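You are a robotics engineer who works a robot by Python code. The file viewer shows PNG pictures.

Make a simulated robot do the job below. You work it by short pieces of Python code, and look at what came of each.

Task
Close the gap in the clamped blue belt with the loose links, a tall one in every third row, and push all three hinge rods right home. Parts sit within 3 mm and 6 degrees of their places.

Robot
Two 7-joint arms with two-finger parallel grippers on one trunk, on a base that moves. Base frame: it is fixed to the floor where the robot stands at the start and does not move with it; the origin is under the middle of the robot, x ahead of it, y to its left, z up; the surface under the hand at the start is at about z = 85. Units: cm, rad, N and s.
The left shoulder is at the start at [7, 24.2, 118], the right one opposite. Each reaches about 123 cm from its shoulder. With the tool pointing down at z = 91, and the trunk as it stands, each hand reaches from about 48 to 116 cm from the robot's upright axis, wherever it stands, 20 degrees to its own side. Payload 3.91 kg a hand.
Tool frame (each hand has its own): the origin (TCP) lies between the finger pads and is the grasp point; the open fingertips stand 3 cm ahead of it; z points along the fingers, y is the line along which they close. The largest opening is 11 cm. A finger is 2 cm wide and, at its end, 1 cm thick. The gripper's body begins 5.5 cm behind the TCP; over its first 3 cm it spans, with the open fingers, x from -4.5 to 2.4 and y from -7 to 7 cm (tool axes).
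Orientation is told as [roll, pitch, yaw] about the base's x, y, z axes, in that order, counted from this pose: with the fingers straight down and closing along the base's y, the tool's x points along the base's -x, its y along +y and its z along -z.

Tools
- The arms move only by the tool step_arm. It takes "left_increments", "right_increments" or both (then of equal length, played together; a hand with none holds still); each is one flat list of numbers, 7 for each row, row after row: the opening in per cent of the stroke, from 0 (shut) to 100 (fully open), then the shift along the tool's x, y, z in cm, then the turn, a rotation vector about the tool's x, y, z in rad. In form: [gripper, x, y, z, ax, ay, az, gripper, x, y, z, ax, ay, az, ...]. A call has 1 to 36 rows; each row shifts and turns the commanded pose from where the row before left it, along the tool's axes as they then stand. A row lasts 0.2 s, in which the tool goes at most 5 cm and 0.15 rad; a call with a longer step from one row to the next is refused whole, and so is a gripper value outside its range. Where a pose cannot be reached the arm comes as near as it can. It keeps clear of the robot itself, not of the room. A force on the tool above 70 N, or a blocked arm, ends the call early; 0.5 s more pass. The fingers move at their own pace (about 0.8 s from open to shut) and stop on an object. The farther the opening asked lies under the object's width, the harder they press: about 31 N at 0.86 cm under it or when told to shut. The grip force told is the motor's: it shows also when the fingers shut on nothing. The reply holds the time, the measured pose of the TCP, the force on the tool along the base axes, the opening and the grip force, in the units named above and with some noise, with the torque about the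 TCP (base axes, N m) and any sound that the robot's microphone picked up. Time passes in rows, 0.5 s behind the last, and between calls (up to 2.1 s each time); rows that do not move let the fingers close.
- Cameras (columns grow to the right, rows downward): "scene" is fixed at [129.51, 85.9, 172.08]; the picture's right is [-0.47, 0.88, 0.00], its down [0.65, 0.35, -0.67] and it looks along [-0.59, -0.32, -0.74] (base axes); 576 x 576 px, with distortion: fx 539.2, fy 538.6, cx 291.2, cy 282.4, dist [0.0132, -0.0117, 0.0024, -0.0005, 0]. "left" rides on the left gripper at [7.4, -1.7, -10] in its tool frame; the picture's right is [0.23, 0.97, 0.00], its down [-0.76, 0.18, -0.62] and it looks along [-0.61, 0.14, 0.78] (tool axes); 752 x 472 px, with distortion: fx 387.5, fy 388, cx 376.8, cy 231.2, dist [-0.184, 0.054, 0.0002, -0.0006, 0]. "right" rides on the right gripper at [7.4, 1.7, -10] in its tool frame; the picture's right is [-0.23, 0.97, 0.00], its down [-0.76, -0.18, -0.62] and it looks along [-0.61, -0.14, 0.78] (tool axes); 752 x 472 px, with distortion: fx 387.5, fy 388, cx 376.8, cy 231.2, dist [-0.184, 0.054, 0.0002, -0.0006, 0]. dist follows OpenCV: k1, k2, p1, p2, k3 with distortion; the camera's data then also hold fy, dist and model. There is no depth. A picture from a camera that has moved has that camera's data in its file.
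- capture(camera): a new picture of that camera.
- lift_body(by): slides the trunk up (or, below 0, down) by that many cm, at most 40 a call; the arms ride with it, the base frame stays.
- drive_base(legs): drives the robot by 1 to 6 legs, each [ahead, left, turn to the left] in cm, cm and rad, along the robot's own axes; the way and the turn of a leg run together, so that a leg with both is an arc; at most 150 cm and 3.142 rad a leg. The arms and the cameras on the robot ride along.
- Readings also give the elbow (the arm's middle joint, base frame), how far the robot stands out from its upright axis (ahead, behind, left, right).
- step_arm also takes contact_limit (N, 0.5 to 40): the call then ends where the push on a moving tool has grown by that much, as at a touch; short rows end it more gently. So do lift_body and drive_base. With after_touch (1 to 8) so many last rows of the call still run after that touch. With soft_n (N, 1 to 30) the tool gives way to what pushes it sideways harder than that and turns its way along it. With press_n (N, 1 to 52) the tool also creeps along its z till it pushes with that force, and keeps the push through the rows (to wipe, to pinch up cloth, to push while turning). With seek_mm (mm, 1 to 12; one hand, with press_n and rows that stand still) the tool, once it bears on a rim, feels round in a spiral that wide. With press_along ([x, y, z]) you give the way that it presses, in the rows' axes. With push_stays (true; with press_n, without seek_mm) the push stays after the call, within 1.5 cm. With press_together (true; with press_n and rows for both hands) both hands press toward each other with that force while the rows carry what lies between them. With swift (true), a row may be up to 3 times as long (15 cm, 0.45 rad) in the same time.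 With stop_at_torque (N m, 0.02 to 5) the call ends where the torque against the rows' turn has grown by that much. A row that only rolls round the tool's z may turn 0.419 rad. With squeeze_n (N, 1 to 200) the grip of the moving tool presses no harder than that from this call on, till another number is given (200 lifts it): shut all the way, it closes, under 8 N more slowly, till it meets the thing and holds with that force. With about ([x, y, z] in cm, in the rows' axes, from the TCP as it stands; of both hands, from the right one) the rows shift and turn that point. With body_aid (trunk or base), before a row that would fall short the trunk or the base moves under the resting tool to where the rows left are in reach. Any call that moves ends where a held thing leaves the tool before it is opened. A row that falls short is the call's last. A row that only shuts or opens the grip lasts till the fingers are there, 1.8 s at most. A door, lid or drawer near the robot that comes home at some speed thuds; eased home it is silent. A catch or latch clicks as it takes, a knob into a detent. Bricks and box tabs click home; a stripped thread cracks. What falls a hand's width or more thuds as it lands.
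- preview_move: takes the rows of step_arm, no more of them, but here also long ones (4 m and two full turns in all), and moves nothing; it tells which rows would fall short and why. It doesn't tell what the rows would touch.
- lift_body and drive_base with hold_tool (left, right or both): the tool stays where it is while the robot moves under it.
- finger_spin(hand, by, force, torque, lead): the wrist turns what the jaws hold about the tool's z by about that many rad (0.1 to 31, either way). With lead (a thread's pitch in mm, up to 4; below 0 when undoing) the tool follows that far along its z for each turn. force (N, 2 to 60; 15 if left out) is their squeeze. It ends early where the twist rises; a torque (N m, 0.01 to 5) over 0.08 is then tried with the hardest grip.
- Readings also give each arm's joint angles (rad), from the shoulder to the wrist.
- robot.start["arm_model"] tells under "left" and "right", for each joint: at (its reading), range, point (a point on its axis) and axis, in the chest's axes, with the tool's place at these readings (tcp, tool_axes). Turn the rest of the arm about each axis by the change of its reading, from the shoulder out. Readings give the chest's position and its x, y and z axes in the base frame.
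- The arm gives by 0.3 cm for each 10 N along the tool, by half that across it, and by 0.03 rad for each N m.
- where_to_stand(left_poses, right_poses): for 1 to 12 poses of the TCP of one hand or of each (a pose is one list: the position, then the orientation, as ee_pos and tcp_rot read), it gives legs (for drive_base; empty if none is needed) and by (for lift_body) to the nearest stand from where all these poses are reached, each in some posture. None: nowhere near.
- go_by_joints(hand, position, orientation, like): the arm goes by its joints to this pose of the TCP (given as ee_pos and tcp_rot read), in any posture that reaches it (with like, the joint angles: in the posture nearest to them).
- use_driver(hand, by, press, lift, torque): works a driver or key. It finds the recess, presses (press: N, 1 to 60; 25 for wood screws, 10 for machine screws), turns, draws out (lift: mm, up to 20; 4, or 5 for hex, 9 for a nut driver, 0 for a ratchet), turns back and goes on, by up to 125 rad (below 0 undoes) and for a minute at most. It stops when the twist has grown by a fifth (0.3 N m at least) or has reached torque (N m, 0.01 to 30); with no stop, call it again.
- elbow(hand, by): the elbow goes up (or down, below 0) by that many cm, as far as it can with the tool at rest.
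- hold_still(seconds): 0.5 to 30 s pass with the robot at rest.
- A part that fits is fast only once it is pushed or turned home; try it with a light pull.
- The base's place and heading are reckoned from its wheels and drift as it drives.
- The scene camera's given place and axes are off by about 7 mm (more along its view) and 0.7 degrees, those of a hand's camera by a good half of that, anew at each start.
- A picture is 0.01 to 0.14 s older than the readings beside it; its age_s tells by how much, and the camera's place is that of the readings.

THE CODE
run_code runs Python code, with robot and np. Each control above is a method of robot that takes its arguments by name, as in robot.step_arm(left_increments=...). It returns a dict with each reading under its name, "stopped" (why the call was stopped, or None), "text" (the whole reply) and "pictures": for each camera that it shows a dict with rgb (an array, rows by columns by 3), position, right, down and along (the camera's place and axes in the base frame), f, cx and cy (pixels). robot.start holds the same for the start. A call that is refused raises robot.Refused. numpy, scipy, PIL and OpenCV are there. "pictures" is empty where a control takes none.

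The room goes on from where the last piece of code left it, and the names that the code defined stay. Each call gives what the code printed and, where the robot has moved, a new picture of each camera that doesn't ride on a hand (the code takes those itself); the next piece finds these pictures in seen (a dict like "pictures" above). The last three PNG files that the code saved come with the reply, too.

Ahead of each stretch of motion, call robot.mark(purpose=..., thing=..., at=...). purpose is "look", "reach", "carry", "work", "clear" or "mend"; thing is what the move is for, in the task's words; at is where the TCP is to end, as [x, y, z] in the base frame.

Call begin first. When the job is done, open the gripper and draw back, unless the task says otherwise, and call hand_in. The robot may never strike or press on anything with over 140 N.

Request:
begin()

```text
The code runs in /workdir/runs/start0.
time: 0.0
left_ee_pos: [55.86, 65.46, 122.33]
left_tcp_rot: [0.0, 0.001, 0.001]
left_ft_force: [-0.8, -0.5, 1.0]
left_torque: [0.05, -0.01, -0.04]
left_finger_gap: 11.0
left_grip_force: 0.2
left_joint angles: [0.258, 1.822, 0.014, 1.885, 1.887, -1.747, 0.312]
left_elbow: [7.04, 76.64, 132.4]
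right_ee_pos: [73.75, 7.34, 114.32]
right_tcp_rot: [-0.003, 0.0, 0.002]
right_ft_force: [-0.5, 0.4, 0.6]
right_torque: [0.06, 0.0, -0.01]
right_finger_gap: 10.98
right_grip_force: 0.1
right_joint angles: [1.55, 0.335, -1.241, 1.696, -1.557, 1.888, -1.782]
right_elbow: [59.01, -38.81, 118.1]
trunk travel left (down, up): [-62.5, 31.5]
robot x, y, heading: [-0.09, -0.31, -0.001]
stands out: [79.1, 27.0, 85.8, 46.7]
chest position: [0.99, 0.49, 117.87]
chest axes: [[1.0, 0.0, -0.008], [0.0, 1.0, -0.0043], [0.008, 0.0043, 1.0]]
at 0 s; pictures: scene
```

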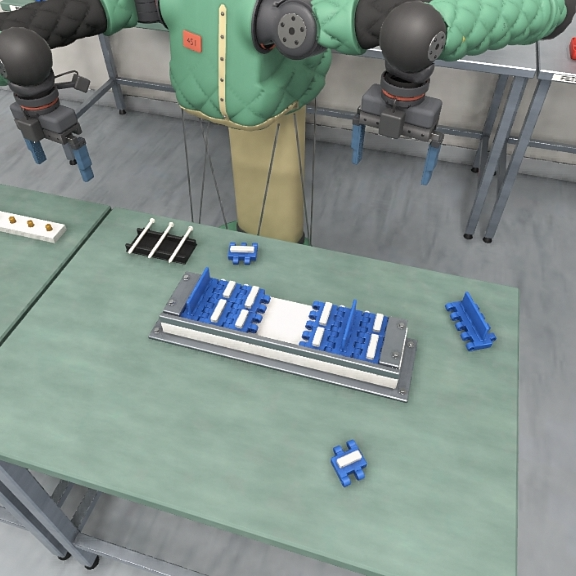

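```python
from PIL import Image
import cv2, json
print(robot.start.keys())
def save(p,name,scale=1,box=None):
    im=Image.fromarray(p['rgb'])
    if box: im=im.crop(box)
    if scale!=1: im=im.resize((int(im.width*scale),int(im.height*scale)),Image.LANCZOS)
    im.save(name)
S0=robot.start['pictures']['scene']
print({k:v for k,v in S0.items() if k!='rgb'})
r=robot.capture(camera='left'); L0=r['pictures']['left']
r=robot.capture(camera='right'); R0=r['pictures']['right']
print(r['text'])
print({k:v for k,v in R0.items() if k!='rgb'})
save(S0,'s.png',3,(100,190,520,510))
save(L0,'l.png',1.5); save(R0,'r.png',1.5)
print(robot.start['arm_model'])
```

```text
dict_keys(['stopped', 'text', 'time', 'left_ee_pos', 'left_tcp_rot', 'left_ft_force', 'left_torque', 'left_finger_gap', 'left_grip_force', 'left_joint angles', 'left_elbow', 'right_ee_pos', 'right_tcp_rot', 'right_ft_force', 'right_torque', 'right_finger_gap', 'right_grip_force', 'right_joint angles', 'right_elbow', 'trunk travel left (down, up)', 'robot x, y, heading', 'stands out', 'chest position', 'chest axes', 'pictures', 'arm_model'])
{'position': array([129.51,  85.9 , 172.08]), 'right': array([-0.4746,  0.8802,  0.    ]), 'down': array([ 0.6514,  0.3512, -0.6726]), 'along': array([-0.592 , -0.3192, -0.74  ]), 'f': 539.2, 'cx': 291.2, 'cy': 282.4, 'fy': 538.6, 'dist': array([ 0.0132, -0.0117,  0.0024, -0.0005,  0.    ]), 'model': 'radial', 'age_s': 0.116}
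taken
{'position': array([ 66.45,   8.99, 124.56]), 'right': array([ 2.262e-01,  9.741e-01, -7.000e-04]), 'down': array([ 0.7622, -0.1765,  0.6228]), 'along': array([ 0.6065, -0.1414, -0.7824]), 'f': 387.5, 'cx': 376.8, 'cy': 231.2, 'fy': 388.0, 'dist': array([-0.184 ,  0.054 ,  0.0002, -0.0006,  0.    ]), 'model': 'radial', 'age_s': 0.12}
{'left': {'at': [0.25744, 1.82195, 0.01396, 1.88548, 1.8867, -1.74638, 0.31154], 'range': [[-1.15192, 2.96706], [-0.40143, 2.56563], [-2.56563, 2.56563], [0.03491, 2.51327], [-2.86234, 2.86234], [-2.00713, 2.00713], [-3.00197, 3.00197]], 'point': [[6.05, 15.07, 0.19], [6.05, 23.74, 0.23], [4.99, 39.43, 4.19], [6.09, 76.05, 14.44], [21.89, 74.6, 18.6], [53.61, 64.28, 24.92], [53.69, 64.33, 19.43]], 'axis': [[0.0, -1.0, -0.0043], [0.965, -0.0011, 0.2624], [0.0652, -0.9676, -0.244], [0.2676, 0.2525, -0.9298], [-0.9343, 0.304, -0.1864], [-0.3071, -0.9516, -0.0126], [-0.0152, -0.0083, 0.9998]], 'slides': [False, False, False, False, False, False, False], 'tcp': [53.9, 64.44, 5.93], 'tool_axes': [[-0.9999, 0.0007, -0.0152], [0.0006, 1.0, 0.0083], [0.0152, 0.0083, -0.9998]]}, 'right': {'at': [1.54968, 0.33458, -1.24093, 1.69611, -1.55666, 1.88914, -1.78216], 'range': [[-1.15192, 2.96706], [-0.40143, 2.56563], [-2.56563, 2.56563], [0.03491, 2.51327], [-2.86234, 2.86234], [-2.00713, 2.00713], [-3.00197, 3.00197]], 'point': [[6.05, -16.1, 0.05], [6.05, -24.76, 0.02], [21.38, -30.09, -0.21], [58.3, -39.21, 0.47], [65.03, -25.21, 5.73], [71.63, 6.24, 16.69], [71.71, 6.28, 11.19]], 'axis': [[0.0, -1.0, -0.0043], [-0.0131, 0.0043, -0.9999], [0.9445, -0.3283, -0.0138], [-0.094, -0.31, 0.9461], [0.1944, 0.9263, 0.3229], [-0.9777, 0.2098, -0.0133], [0.0152, 0.0074, -0.9999]], 'slides': [False, False, False, False, False, False, False], 'tcp': [71.91, 6.38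, -2.31], 'tool_axes': [[-0.9999, 0.0001, -0.0152], [0.0, 1.0, 0.0074], [0.0152, 0.0074, -0.9999]]}}
at 0 s; pictures: s.png, l.png, r.png
```

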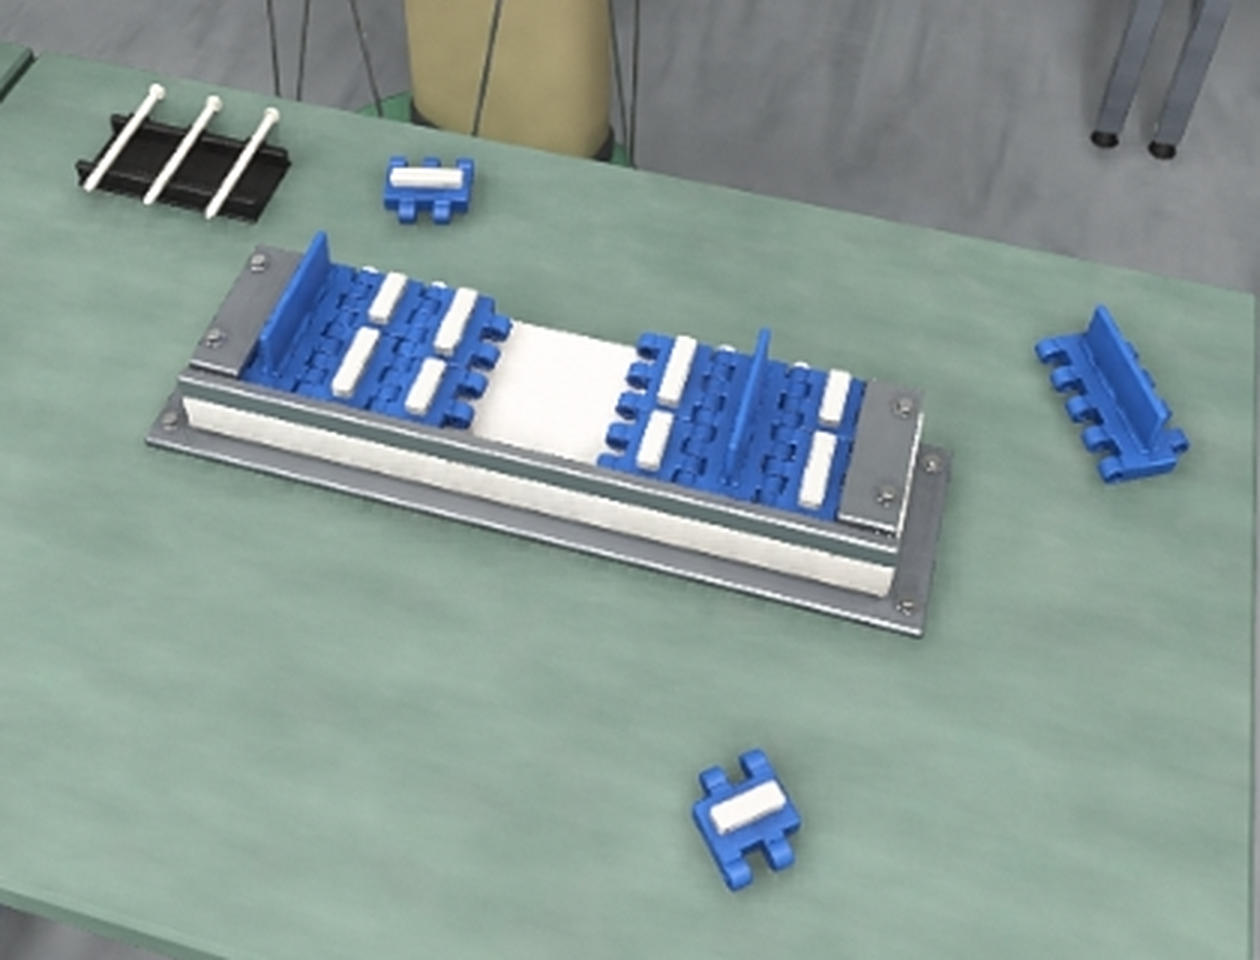

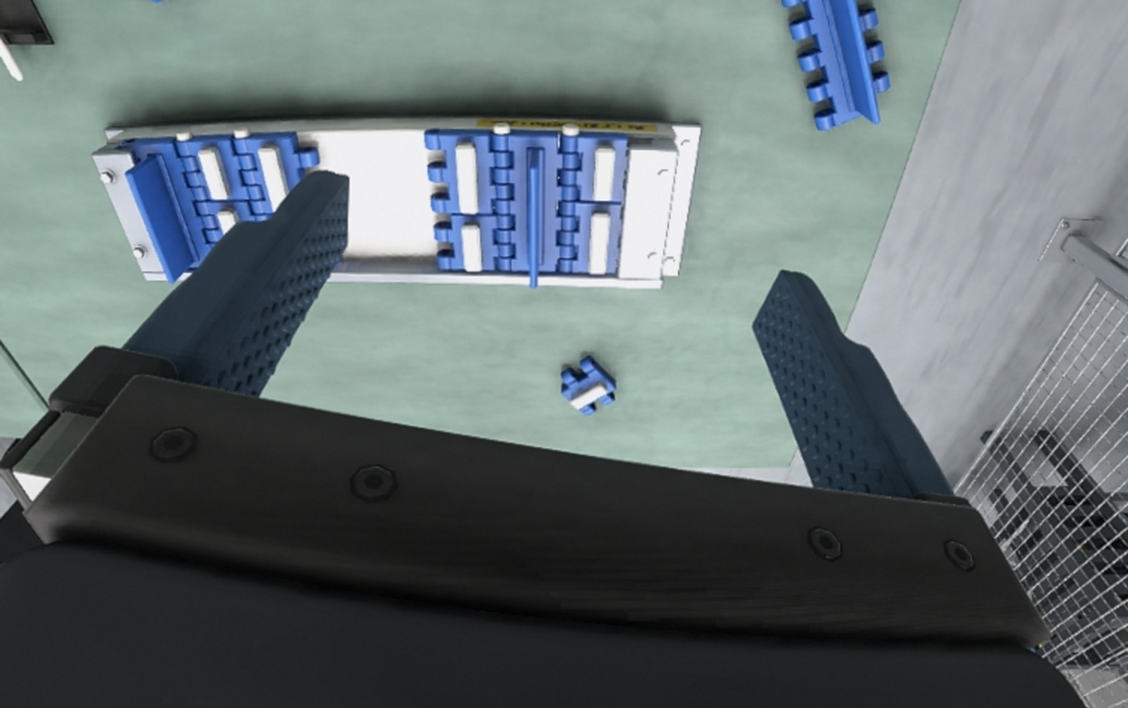

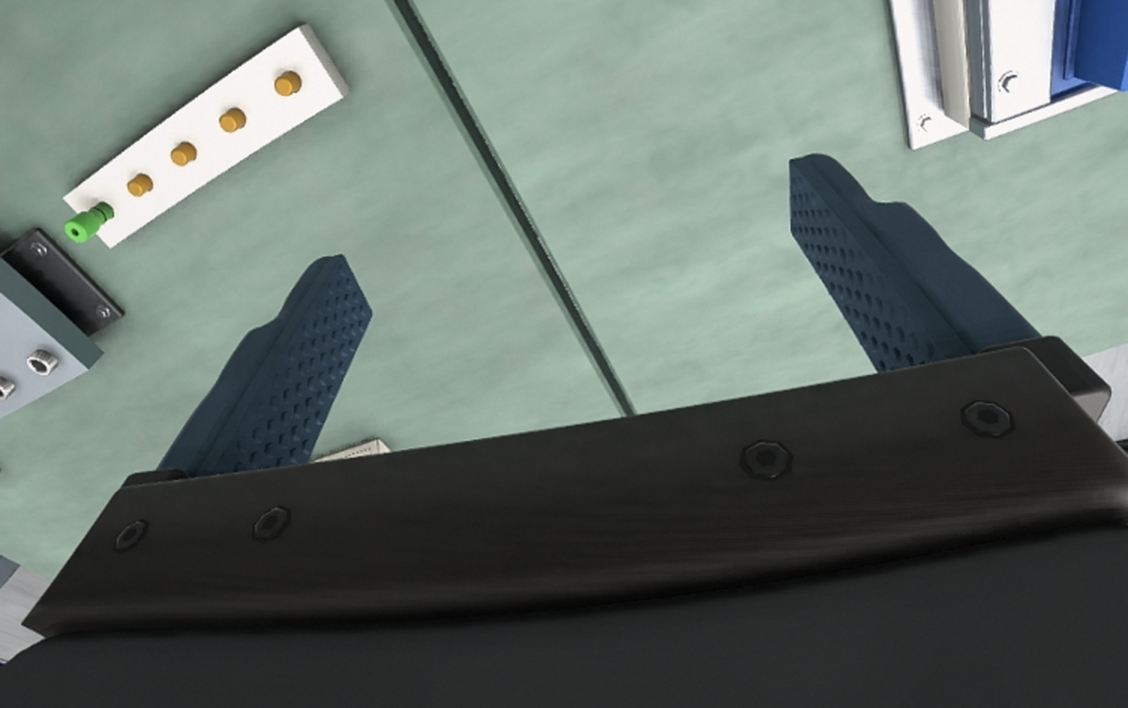

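```python
save(L0,'l1.png',4,(40,50,490,210))
save(L0,'l2.png',6,(490,0,640,110))
save(S0,'s1.png',7,(170,260,360,380))
print({k:v for k,v in L0.items() if k!='rgb'})
```

```text
{'position': array([ 48.55,  63.79, 132.3 ]), 'right': array([-0.2275,  0.9738, -0.    ]), 'down': array([0.7628, 0.1783, 0.6215]), 'along': array([ 0.6053,  0.1415, -0.7834]), 'f': 387.5, 'cx': 376.8, 'cy': 231.2, 'fy': 388.0, 'dist': array([-0.184 ,  0.054 ,  0.0002, -0.0006,  0.    ]), 'model': 'radial', 'age_s': 0.134}
at 0 s; pictures: l1.png, l2.png, s1.png
```

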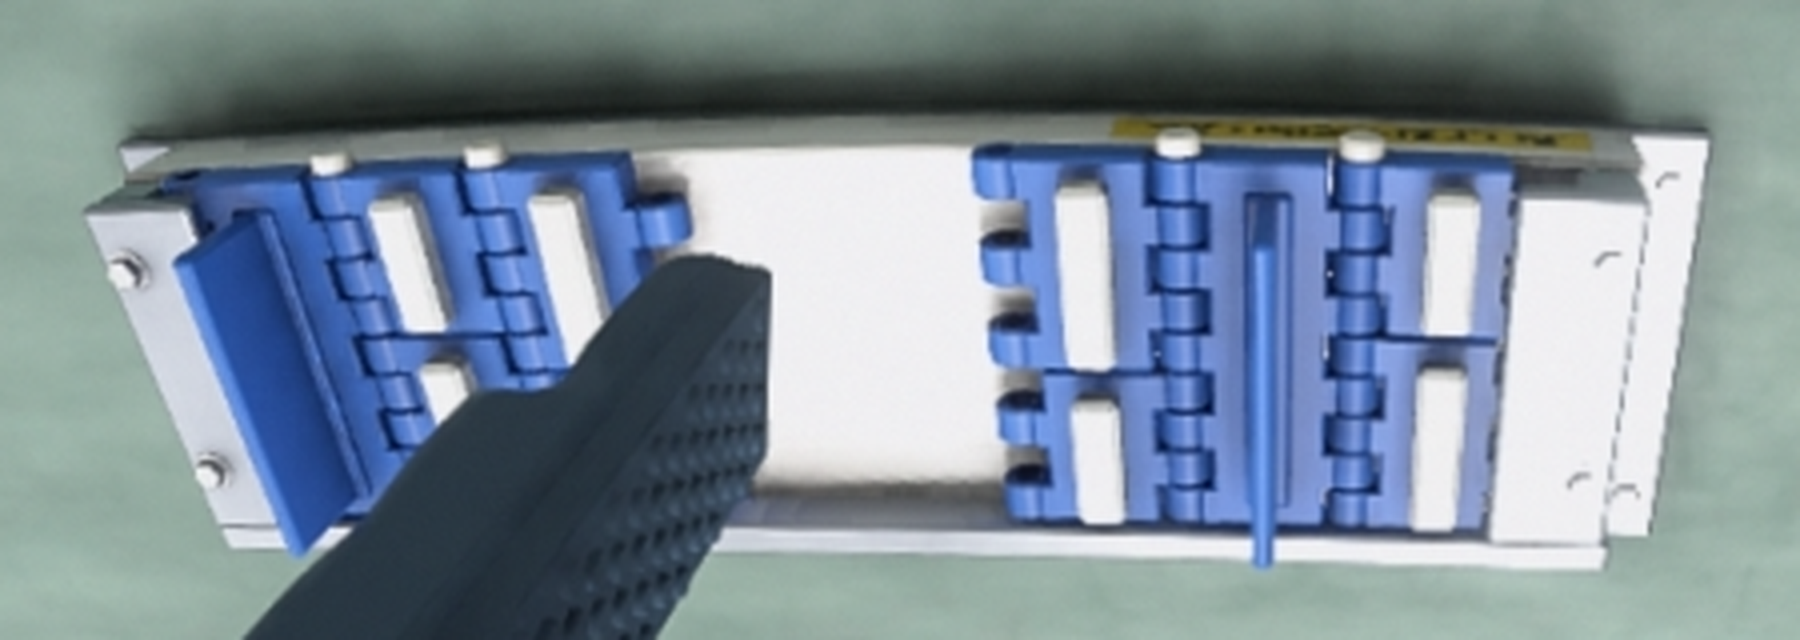

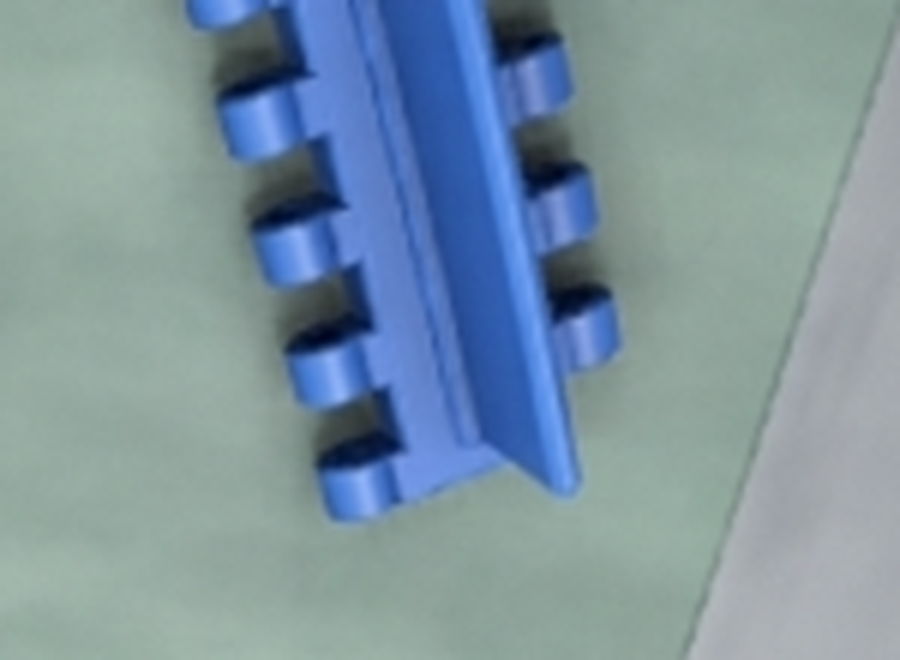

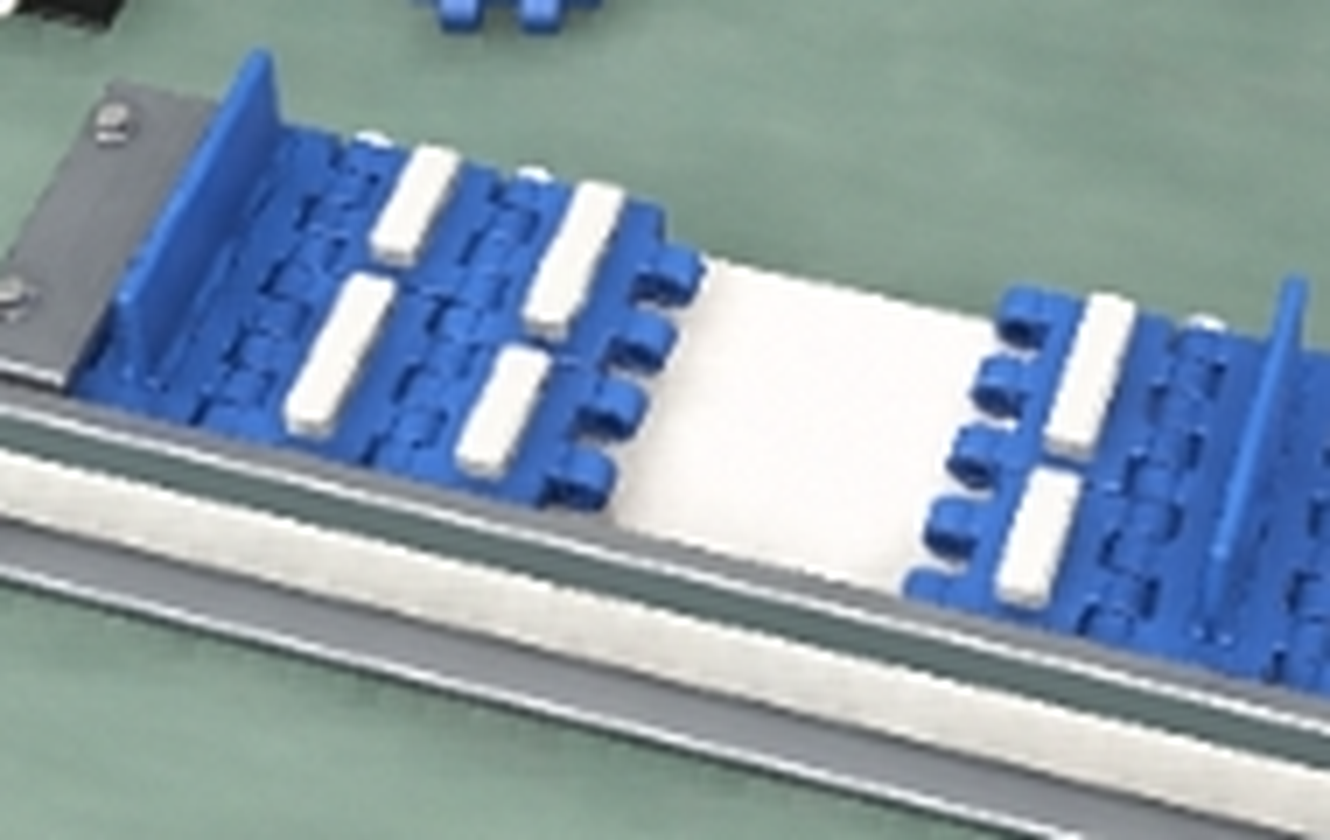

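```python
from scipy.spatial.transform import Rotation as Rot
from scipy.optimize import least_squares
np.set_printoptions(precision=3,suppress=True,linewidth=150)
def KK(p): return np.array([[p['f'],0,p['cx']],[0,p['fy'],p['cy']],[0,0,1.]])
def RC(p):
    M=np.array([p['right'],p['down'],p['along']],float).T
    U,_,Vt=np.linalg.svd(M); return U@Vt
def ray(p,uv):
    n=cv2.undistortPointsIter(np.array([[uv]],float),KK(p),np.array(p['dist'],float),None,None,(3,50,1e-9))[0,0]
    d=RC(p)@np.array([n[0],n[1],1]); return np.array(p['position'],float),d/np.linalg.norm(d)
def onz(p,uv,z):
    o,d=ray(p,uv); return o+d*(z-o[2])/d[2]
def proj(p,X):
    X=np.atleast_2d(np.array(X,float)); c=(X-p['position'])@RC(p)
    x=c[:,0]/c[:,2]; y=c[:,1]/c[:,2]; k1,k2,p1,p2,k3=p['dist']; r2=x*x+y*y
    f=1+k1*r2+k2*r2*r2+k3*r2**3
    xd=x*f+2*p1*x*y+p2*(r2+2*x*x); yd=y*f+p1*(r2+2*y*y)+2*p2*x*y
    return np.stack([p['f']*xd+p['cx'],p['fy']*yd+p['cy']],1)
def tri(*obs):
    A=np.zeros((3,3)); b=np.zeros(3); rs=[ray(p,uv) for p,uv in obs]
    for o,d in rs:
        M=np.eye(3)-np.outer(d,d); A+=M; b+=M@o
    X=np.linalg.solve(A,b); return X,[round(float(np.linalg.norm(np.cross(X-o,d))),2) for o,d in rs]
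def c2p(x,y,s,box): return ((x+0.5)/s-0.5+box[0],(y+0.5)/s-0.5+box[1])
l1=lambda x,y:c2p(x,y,4,(40,50)); s1=lambda x,y:c2p(x,y,7,(170,260)); s3=lambda x,y:c2p(x,y,3,(100,190))
print('bolt1',tri((L0,l1(122,270)),(S0,s1(112,120))))
print('bolt2',tri((L0,l1(208,472)),(S0,s1(8,297))))
print('bolt3',tri((L0,l1(1610,268)),(S0,s3(903,405))))
print('bolt4',tri((L0,l1(1582,487)),(S0,s3(885,494))))
print('basebolt',tri((L0,l1(1668,185)),(S0,s3(932,463))))
print('basecorner',tri((L0,l1(1706,133)),(S0,s3(953,451))))
print('tall6 near top',tri((L0,l1(1263,240)),(S0,s1(1293,282))))
print('tall6 far top',tri((L0,l1(1263,562)),(S0,s1(1222,550))))
print('tall0 near top',tri((L0,l1(183,262)),(S0,s1(260,55))))
print('tall0 far top',tri((L0,l1(297,550)),(S0,s1(125,297))))
print('pad5 long',tri((L0,l1(1085,280)),(S0,s1(1090,365))))
print('pad5 short',tri((L0,l1(1100,465)),(S0,s1(1040,530))))
print('pad1 short',tri((L0,l1(408,265)),(S0,s1(415,198))))
print('short loose',tri((L0,(393,264)),(S0,s3(748,802))))
save(S0,'s2.png',12,(115,210,275,280))
save(S0,'s3.png',12,(320,430,380,495))
save(S0,'s4.png',12,(435,285,505,360))
```

```text
bolt1 (array([72.385, 29.798, 89.544]), [0.27, 0.27])
bolt2 (array([79.508, 31.336, 89.612]), [0.25, 0.25])
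bolt3 (array([63.306, 74.546, 89.95 ]), [0.4, 0.4])
bolt4 (array([70.376, 75.995, 90.   ]), [0.38, 0.38])
basebolt (array([62.201, 77.079, 83.983]), [0.36, 0.36])
basecorner (array([60.341, 77.873, 83.621]), [0.29, 0.29])
tall6 near top (array([63.87 , 64.727, 92.322]), [0.28, 0.28])
tall6 far top (array([73.552, 66.82 , 92.82 ]), [0.16, 0.16])
tall0 near top (array([70.209, 34.079, 92.388]), [0.2, 0.2])
tall0 far top (array([79.813, 36.196, 92.585]), [0.2, 0.2])
pad5 long (array([67.196, 60.096, 89.593]), [0.16, 0.16])
pad5 short (array([73.121, 61.43 , 89.73 ]), [0.13, 0.13])
pad1 short (array([70.683, 39.501, 89.35 ]), [0.14, 0.14])
short loose (array([90.524, 76.083, 85.918]), [0.24, 0.24])
at 0 s; pictures: s2.png, s3.png, s4.png
```

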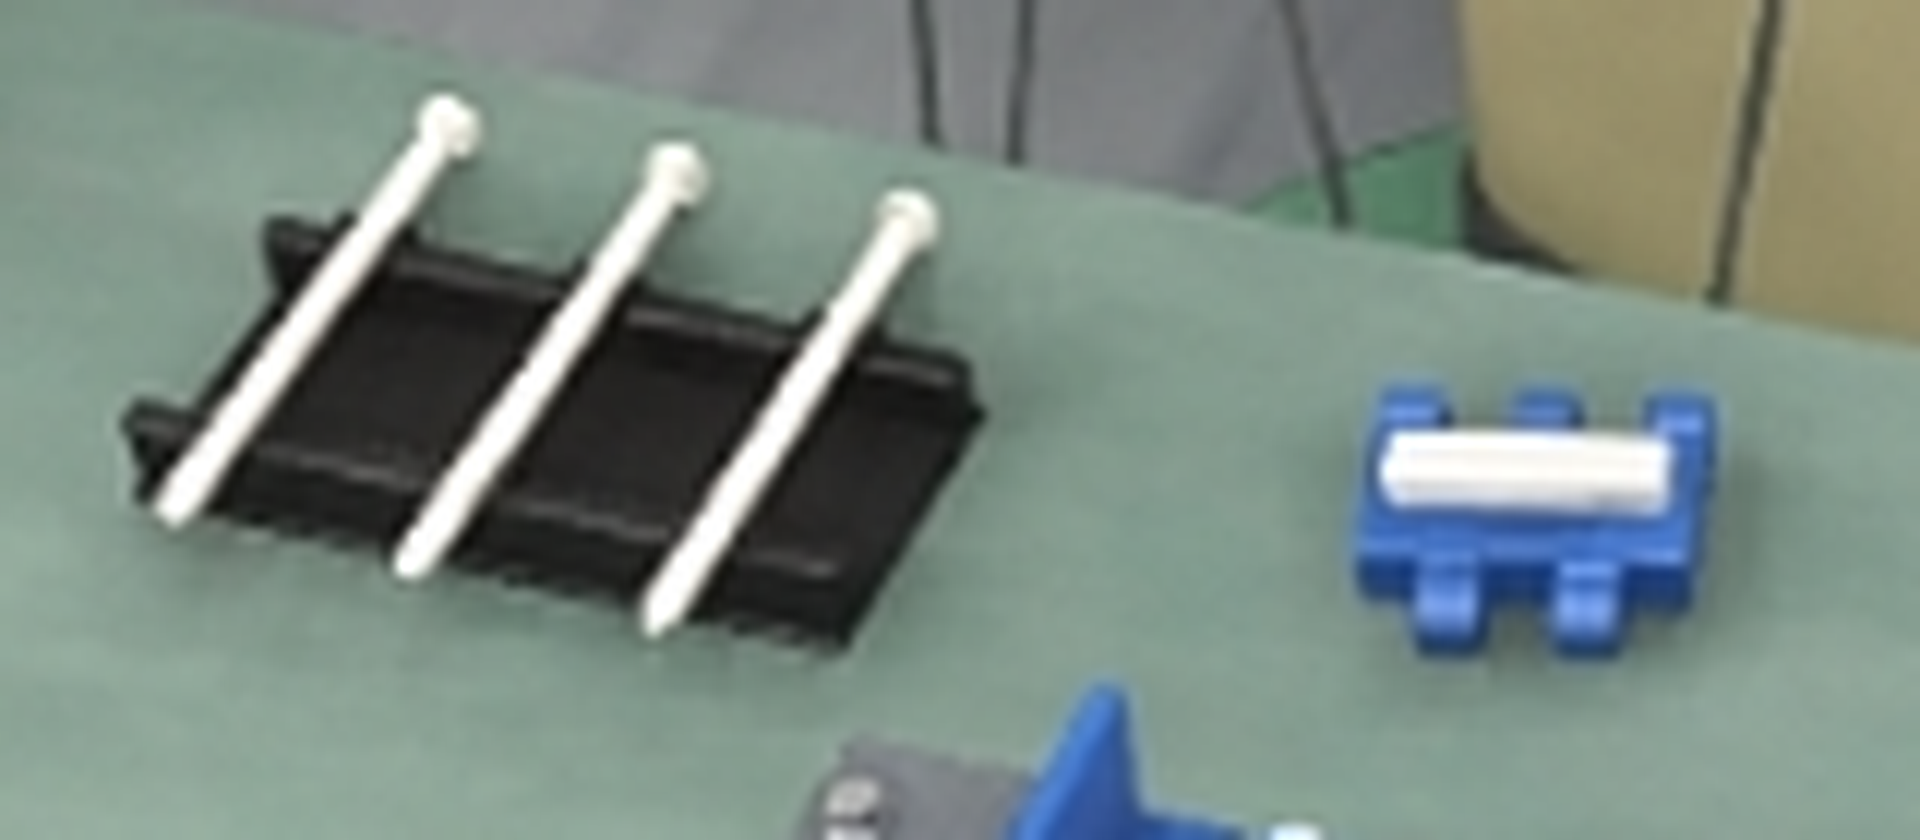

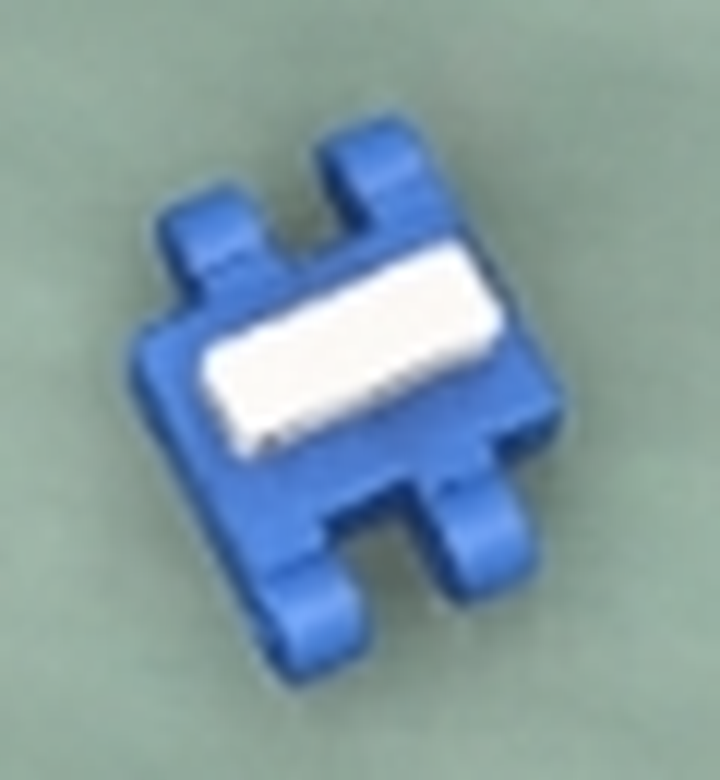

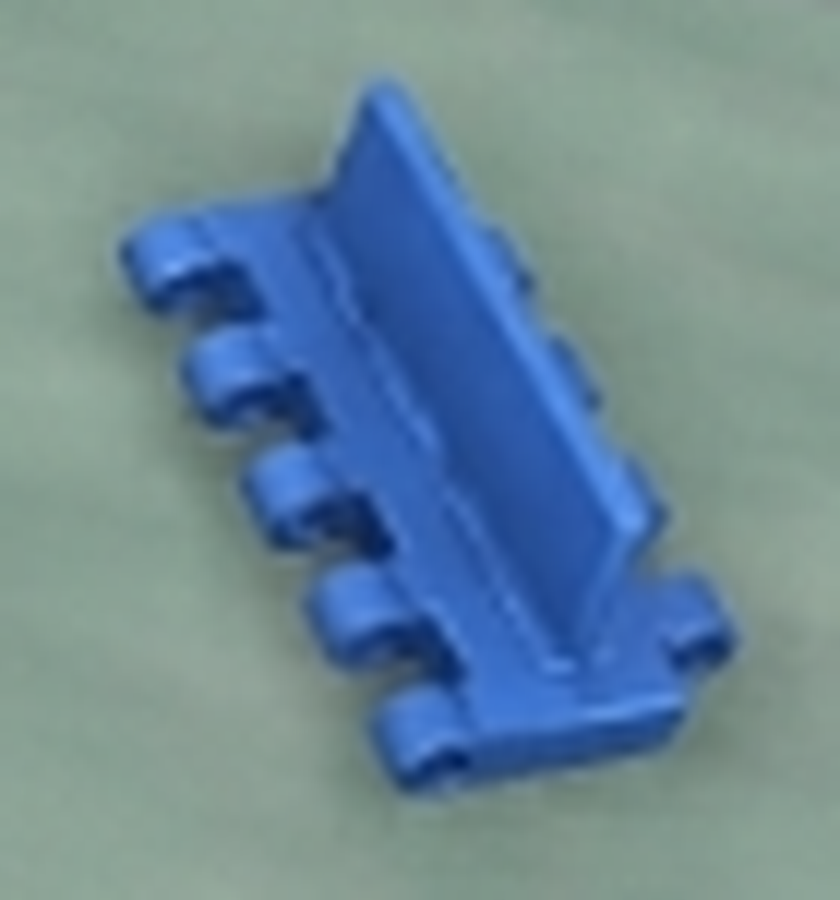

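```python
def ortho(p,z,c,ang,w,h,ppc,grid=None,name=None):
    # top view as robot sees it: up = local +a axis (ang), left = +b
    a=np.array([np.cos(ang),np.sin(ang),0]); b=np.array([-np.sin(ang),np.cos(ang),0])
    W,H=int(w*ppc),int(h*ppc)
    jj,ii=np.meshgrid(np.arange(W),np.arange(H))
    A=(H/2-ii-0.5)/ppc; B=(W/2-jj-0.5)/ppc
    X=np.array([c[0],c[1],z])+A[...,None]*a+B[...,None]*b
    uv=proj(p,X.reshape(-1,3)).reshape(H,W,2).astype(np.float32)
    im=cv2.remap(p['rgb'],uv[...,0],uv[...,1],cv2.INTER_CUBIC).copy()
    if grid:
        for k in np.arange(-np.floor(w/2/grid),np.floor(w/2/grid)+1):
            x=int(W/2-k*grid*ppc); cv2.line(im,(x,0),(x,12),(255,0,0),1); cv2.putText(im,'%g'%(k*grid),(x-8,25),0,0.4,(255,0,0),1)
            for m in np.arange(-np.floor(h/2/grid),np.floor(h/2/grid)+1):
                y=int(H/2-m*grid*ppc); cv2.circle(im,(x,y),1,(255,0,0),-1)
        for m in np.arange(-np.floor(h/2/grid),np.floor(h/2/grid)+1):
            y=int(H/2-m*grid*ppc); cv2.putText(im,'%g'%(m*grid),(2,y+4),0,0.4,(255,0,0),1)
    if name: Image.fromarray(im).save(name)
    return im
ortho(S0,85.5,(70,50),0,90,60,16,5,'o1.png')
ortho(L0,88.8,(71,53),np.radians(11.8),52,20,32,2,'o2.png')
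ortho(S0,88.8,(71,53),np.radians(11.8),52,20,32,2,'o3.png')
```

```text
at 0 s; pictures: o1.png, o2.png, o3.png
```

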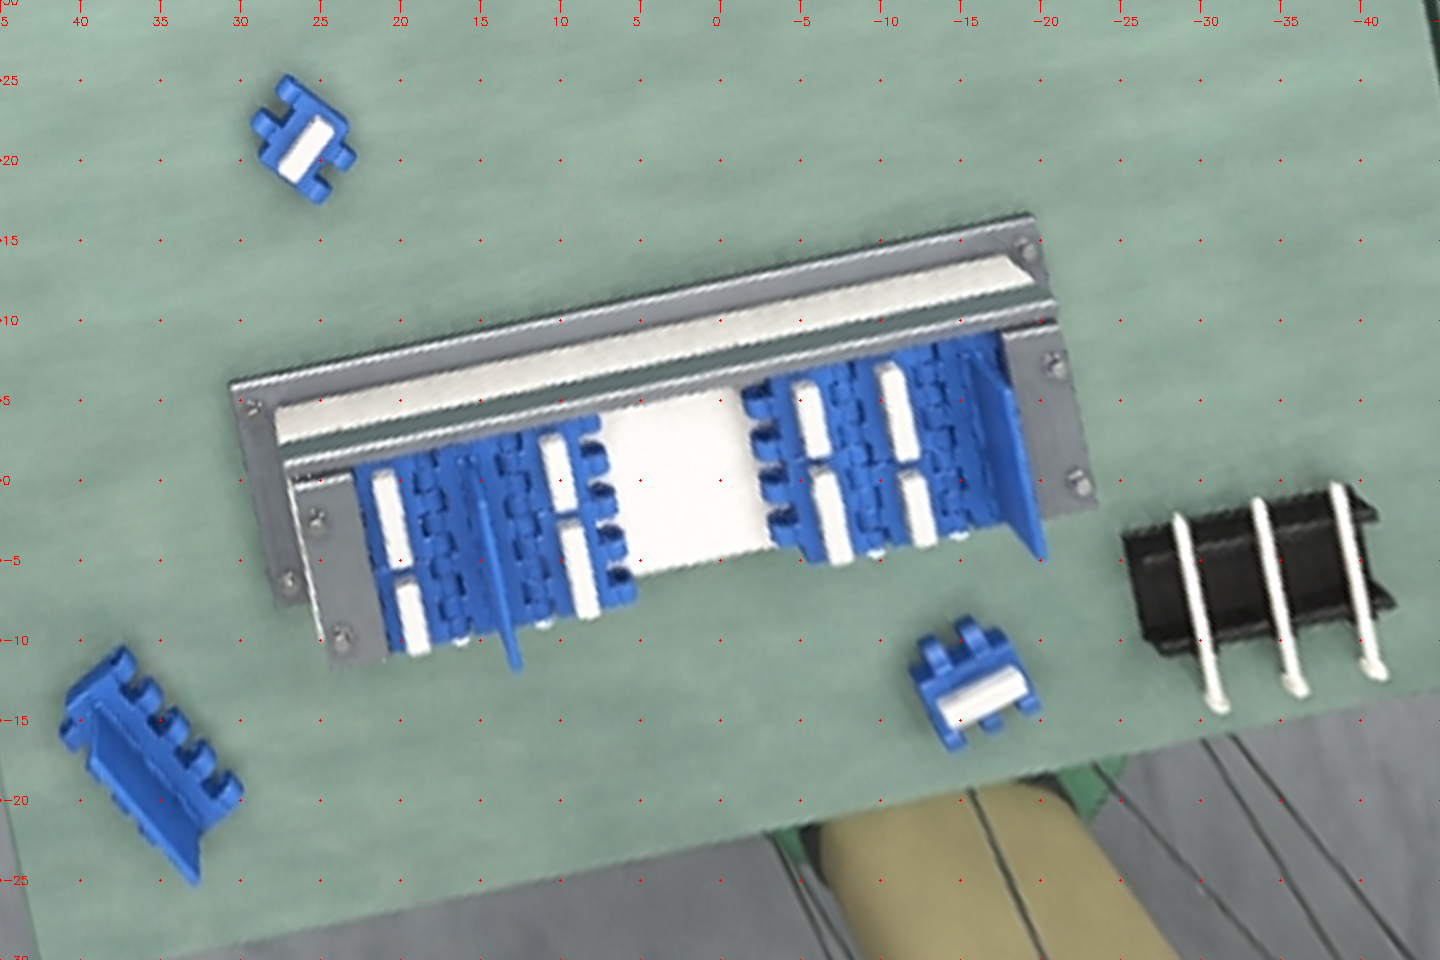

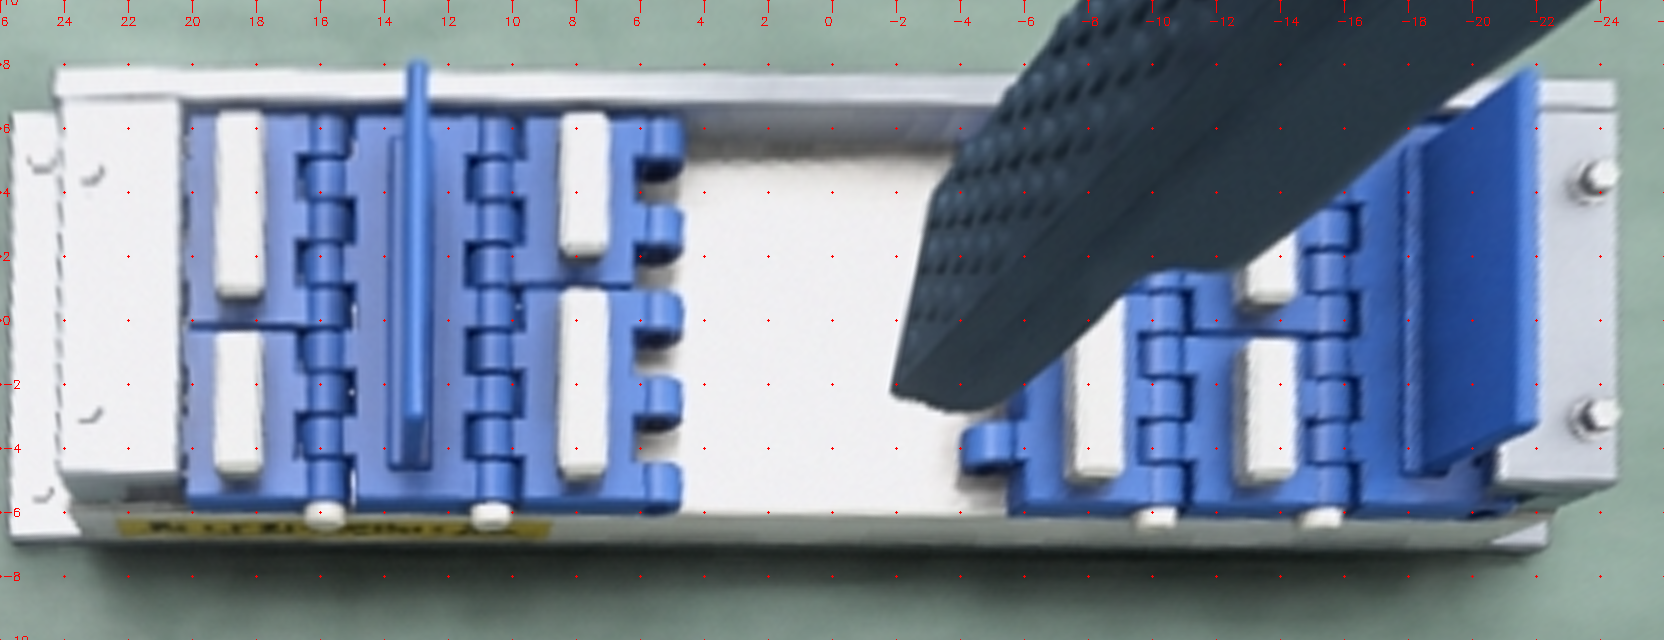

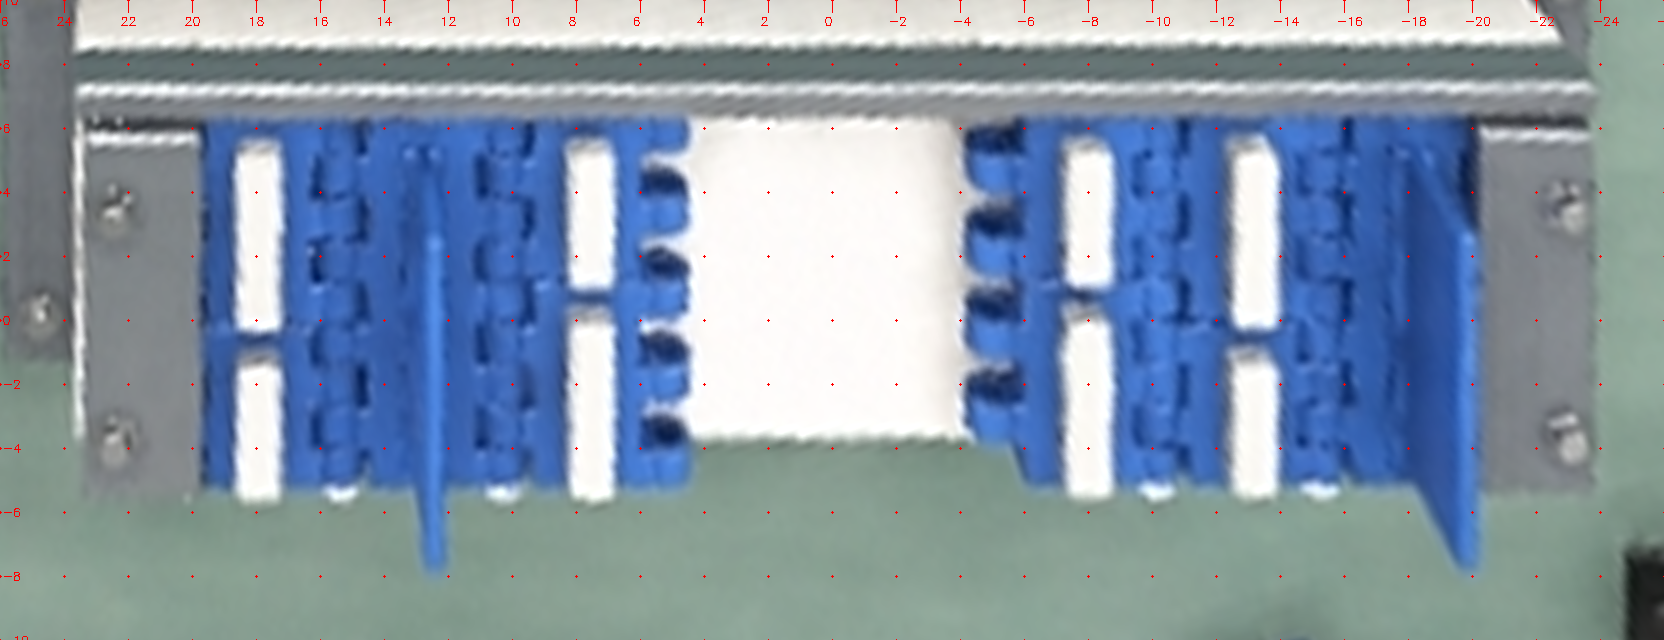

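```python
l2=lambda x,y:c2p(x,y,6,(490,0)); s4=lambda x,y:c2p(x,y,12,(435,285)); s2=lambda x,y:c2p(x,y,12,(115,210))
print('flight far top',tri((L0,l2(566,485)),(S0,s4(628,518))))
print('knuckle8',tri((L0,l2(357,492)),(S0,s4(422,718))))
print('knuckle6',tri((L0,l2(328,375)),(S0,s4(358,598))))
print('knuckle2',tri((L0,l2(260,125)),(S0,s4(232,360))))
for z in (89.5,):
    print(onz(S0,s4(628,518),z),onz(S0,s4(383,88),z))
for u in [(448,125),(678,175),(908,218),(172,515),(410,568),(657,622)]:
    print(onz(S0,s2(*u),86.5))
R0m=np.diag([-1.,1,-1])
def Rt(yaw,pitch=0,roll=0): return Rot.from_euler('xyz',[roll,pitch,yaw]).as_matrix()@R0m
def pose(r,h='left'): return np.array(r[h+'_ee_pos'],float),Rot.from_euler('xyz',r[h+'_tcp_rot']).as_matrix()@R0m
from scipy.interpolate import CubicSpline, PchipInterpolator
def mkrows(P,Rs,G):
    rows=[]
    for i in range(1,len(P)):
        d=Rs[i-1].T@(P[i]-P[i-1]); w=Rot.from_matrix(Rs[i-1].T@Rs[i]).as_rotvec()
        rows+= [float(np.clip(G[i],0,100))]+[float(x) for x in d]+[float(x) for x in w]
    return rows
def plan(p0,Rs0,g0,ways,v=3.6,w=0.11,nmin=3):
    # ways: list of (pos,R,grip); smooth path through them, eased at both ends
    P=[np.array(p0,float)]+[np.array(x[0],float) for x in ways]
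    Rs=[Rs0]+[x[1] for x in ways]; G=[g0]+[x[2] for x in ways]
    rv=[Rot.from_matrix(R@Rs0.T).as_rotvec() for R in Rs]
    s=[0]
    for i in range(1,len(P)):
        s.append(s[-1]+max(np.linalg.norm(P[i]-P[i-1])/v,np.linalg.norm(rv[i]-rv[i-1])/w,0.3))
    fp=PchipInterpolator(s,np.array(P)); fr=PchipInterpolator(s,np.array(rv)); fg=PchipInterpolator(s,G)
    n=max(nmin,int(np.ceil(s[-1]*1.3)))
    while True:
        t=np.linspace(0,1,n+1); tt=(t[1:]+t[:-1])/2
        vel=np.minimum(1,np.minimum(tt,1-tt)/0.25); vel=np.sin(vel*np.pi/2)
        u=np.r_[0,np.cumsum(vel)]; u=u/u[-1]*s[-1]
        PP=fp(u); RR=[Rot.from_rotvec(x).as_matrix()@Rs0 for x in fr(u)]; GG=fg(u)
        rows=mkrows(PP,RR,GG); A=np.array(rows).reshape(-1,7)
        if np.linalg.norm(A[:,1:4],axis=1).max()<min(4.9,v*1.35) and np.linalg.norm(A[:,4:],axis=1).max()<0.145: break
        n+=1
    return rows
last=robot.start
p,R=pose(last)
print(robot.preview_move(left_increments=plan(p,R,100,[((54,86,100),Rt(np.radians(35)),100),((54,86,90),Rt(np.radians(35)),100)]))['text'])
d=np.radians
poses=[[54,86,90,0,0,d(35)],[71,50,93,0,0,d(12)],[91,76,88.5,0,0,d(-37)],[57,34,88.5,0,0,d(-65)],[58,10,88.5,0,0,d(12)],[54,45,90,0,0,d(12)],[54,55,90,0,0,d(12)]]
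print(robot.where_to_stand(left_poses=[[float(x) for x in q] for q in poses])['text'])
```

```text
flight far top (array([54.973, 89.41 , 88.951]), [0.58, 0.58])
knuckle8 (array([57.064, 87.601, 84.712]), [0.49, 0.49])
knuckle6 (array([55.016, 85.979, 84.559]), [0.5, 0.5])
knuckle2 (array([50.897, 82.605, 84.421]), [0.5, 0.5])
[55.93  88.921 89.5  ] [48.778 82.904 89.5  ]
[59.042  9.985 86.5  ]
[58.082 14.931 86.5  ]
[56.966 19.683 86.5  ]
[70.35  12.392 86.5  ]
[69.357 17.217 86.5  ]
[68.321 22.132 86.5  ]
every row is in reach
legs: [[7.5, 15.0, 0.0]]
by: 0.0
at 0 s; pictures: scene
```

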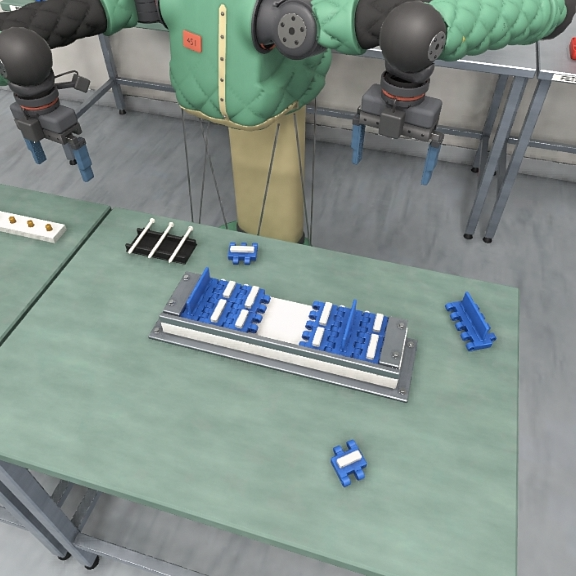

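```python
for q in poses:
    print(q[:3],robot.where_to_stand(left_poses=[[float(x) for x in q]])['text'].replace('\n',' '))
    rows=mkrows([p,np.array(q[:3],float)+[0,0,12],np.array(q[:3],float)],[R,Rt(q[5]),Rt(q[5])],[100]*3)
    print('   ',robot.preview_move(left_increments=rows)['text'])
```

```text
[54, 86, 90] legs: [] by: 0.0
    every row is in reach
[71, 50, 93] legs: [] by: 0.0
    every row is in reach
[91, 76, 88.5] legs: [[15.0, 7.5, 0.0]] by: 0.0
    left hand would fall short: row 2 (row 2: joint 1, 2, 5 at its end (1 is at the shoulder); short by 5.6 cm and 0.0 rad; another posture of the arm reaches the last pose; with body_aid the robot looks for a place from which the rows are in reach)
[57, 34, 88.5] legs: [] by: 0.0
    every row is in reach
[58, 10, 88.5] legs: [] by: 0.0
    every row is in reach
[54, 45, 90] legs: [] by: 0.0
    every row is in reach
[54, 55, 90] legs: [] by: 0.0
    every row is in reach
at 0 s; pictures: scene
```

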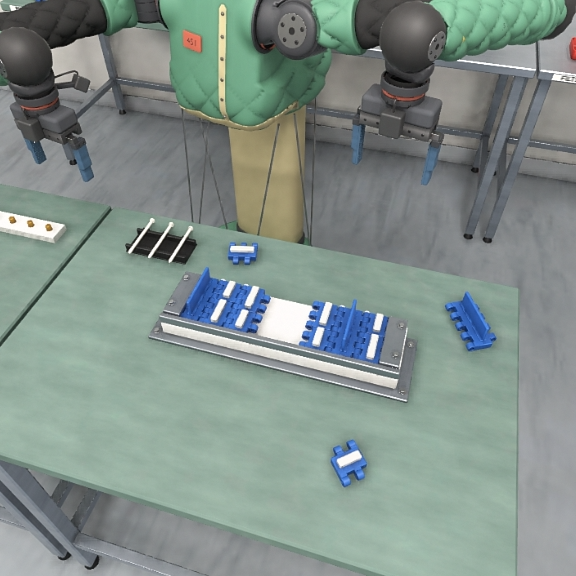

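```python
seq=[(52.5,86,100,40),(52.5,86,90,40),(52.5,86,100,40),(71.5,50.5,102,12),(71.5,50.5,93,12),(71.5,50.5,102,12),(57,34,98,-65),(57,34,88.5,-65),(57,34,100,-65),(73,56,100,12),(73,56,92,12),(73,56,102,12),(91,76,98,-37),(91,76,88.5,-37),(91,76,100,-37),(67,55,100,12),(67,55,92,12),(67,55,100,12),(59,20,98,12),(59,20,88.5,12),(59,20,95,12),(54,45,91,12),(65,47,91,12),(59,10,98,12),(59,10,88.5,12),(59,10,95,12),(52,55,91,12),(63,57,91,12)]
for sh in [(7.5,15),(4,20),(0,0)]:
    P=[p]+[np.array([s[0]-sh[0],s[1]-sh[1],s[2]]) for s in seq]; RR=[R]+[Rt(d(s[3])) for s in seq]
    for a,b in [(0,18),(15,28)]:
        PP=[p]+P[a+1:b+1]; R2=[R]+RR[a+1:b+1]
        try: print(sh,a,robot.preview_move(left_increments=mkrows(PP,R2,[100]*len(PP)))['text'])
        except Exception as e: print(sh,a,e)
```

```text
(7.5, 15) 0 every row is in reach
(7.5, 15) 15 left hand would fall short: row 5, 6, 9, 10, 11, 12 (row 5: joint 1, 2 at its end (1 is at the shoulder); short by 7.7 cm and 0.0 rad; another posture of the arm reaches the last pose; with body_aid the robot looks for a place from which the rows are in reach)
(4, 20) 0 every row is in reach
(4, 20) 15 left hand would fall short: row 4, 5, 6, 7, 9, 10, 11, 12 (row 4: joint 1, 2 at its end (1 is at the shoulder); short by 4.7 cm and 0.0 rad; another posture of the arm reaches the last pose; with body_aid the robot looks for a place from which the rows are in reach)
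(0, 0) 0 every row is in reach
(0, 0) 15 every row is in reach
at 0 s; pictures: scene
```

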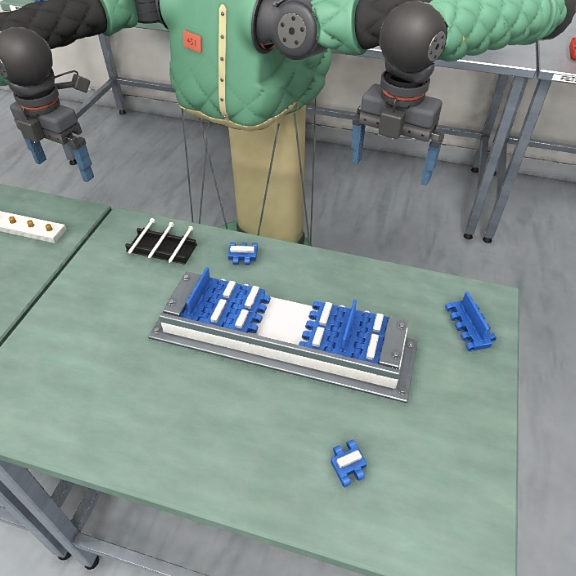

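```python
VIEWS={'L0':(L0,robot.start)}
LOG=[]
def show(r,h='left'):
    print('t',r['time'],'stopped',r['stopped'],'| pos',r[h+'_ee_pos'],'rot',r[h+'_tcp_rot'],'F',r[h+'_ft_force'],'T',r[h+'_torque'],'gap',r[h+'_finger_gap'],'grip',r[h+'_grip_force'])
    print('   joints',r[h+'_joint angles'],'chest',r['chest position'])
    ex=[l for l in r['text'].split('\n') if not l.startswith(('time','left_','right_','trunk','robot x','stands','chest'))]
    if ex: print('   ',ex)
cmd={'p':pose(robot.start)[0],'R':Rt(0),'g':100}
def run(rows,**kw):
    global last
    r=robot.step_arm(left_increments=rows,**kw); last=r; LOG.append(r); show(r)
    A=np.array(rows).reshape(-1,7)
    if r['stopped'] is None and not any(k in kw for k in ('press_n','soft_n','seek_mm')):
        for a in A:
            cmd['p']=cmd['p']+cmd['R']@a[1:4]; cmd['R']=cmd['R']@Rot.from_rotvec(a[4:]).as_matrix()
    else:
        cmd['p'],cmd['R']=pose(r)
    cmd['g']=A[-1,0]
    pm,Rm=pose(r); print('   meas-cmd',pm-cmd['p'],Rot.from_matrix(Rm@cmd['R'].T).as_rotvec())
    return r
def go(ways,v=3.6,w=0.11,nmin=3,check=True,**kw):
    rows=plan(cmd['p'],cmd['R'],cmd['g'],ways,v,w,nmin)
    if check:
        t=robot.preview_move(left_increments=rows)['text']
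        if 'every row is in reach' not in t: raise Exception(t)
    return run(rows,**kw)
def snap(name,cam='left',scale=2):
    r=robot.capture(camera=cam); pic=r['pictures'][cam]; VIEWS[name]=(pic,last)
    if scale: save(pic,name+'.png',scale)
    return pic
def av(yaw): return np.array([np.cos(yaw),np.sin(yaw),0])
def bv(yaw): return np.array([-np.sin(yaw),np.cos(yaw),0])
yT=d(40); tgt=np.array([51.8,86.1,103])-4*av(yT)
robot.mark(purpose='reach',thing='tall link',at=[51.8,86.1,90])
go([(tgt,Rt(yT),80)])
L1=snap('L1'); print({k:v for k,v in L1.items() if k!='rgb'})
```

```text
t 3.1 stopped None | pos [48.72, 83.58, 103.21] rot [-0.001, 0.001, 0.695] F [-0.5, -0.1, -0.4] T [0.02, -0.03, 0.01] gap 8.81 grip 0.0
   joints [0.548, 1.96, -0.794, 1.768, 1.862, -1.302, 0.607] chest [0.78, 0.49, 118.03]
    ["left joints allow a turn about the tool's z of: [3.491, -2.967]"]
   meas-cmd [-0.016  0.051  0.21 ] [-0.001  0.    -0.003]
{'position': array([ 44.12,  77.57, 113.19]), 'right': array([-0.798,  0.602, -0.003]), 'down': array([0.47 , 0.626, 0.622]), 'along': array([ 0.376,  0.496, -0.783]), 'f': 387.5, 'cx': 376.8, 'cy': 231.2, 'fy': 388.0, 'dist': array([-0.184,  0.054,  0.   , -0.001,  0.   ]), 'model': 'radial', 'age_s': 0.122}
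at 3 s; pictures: scene, L1.png
```

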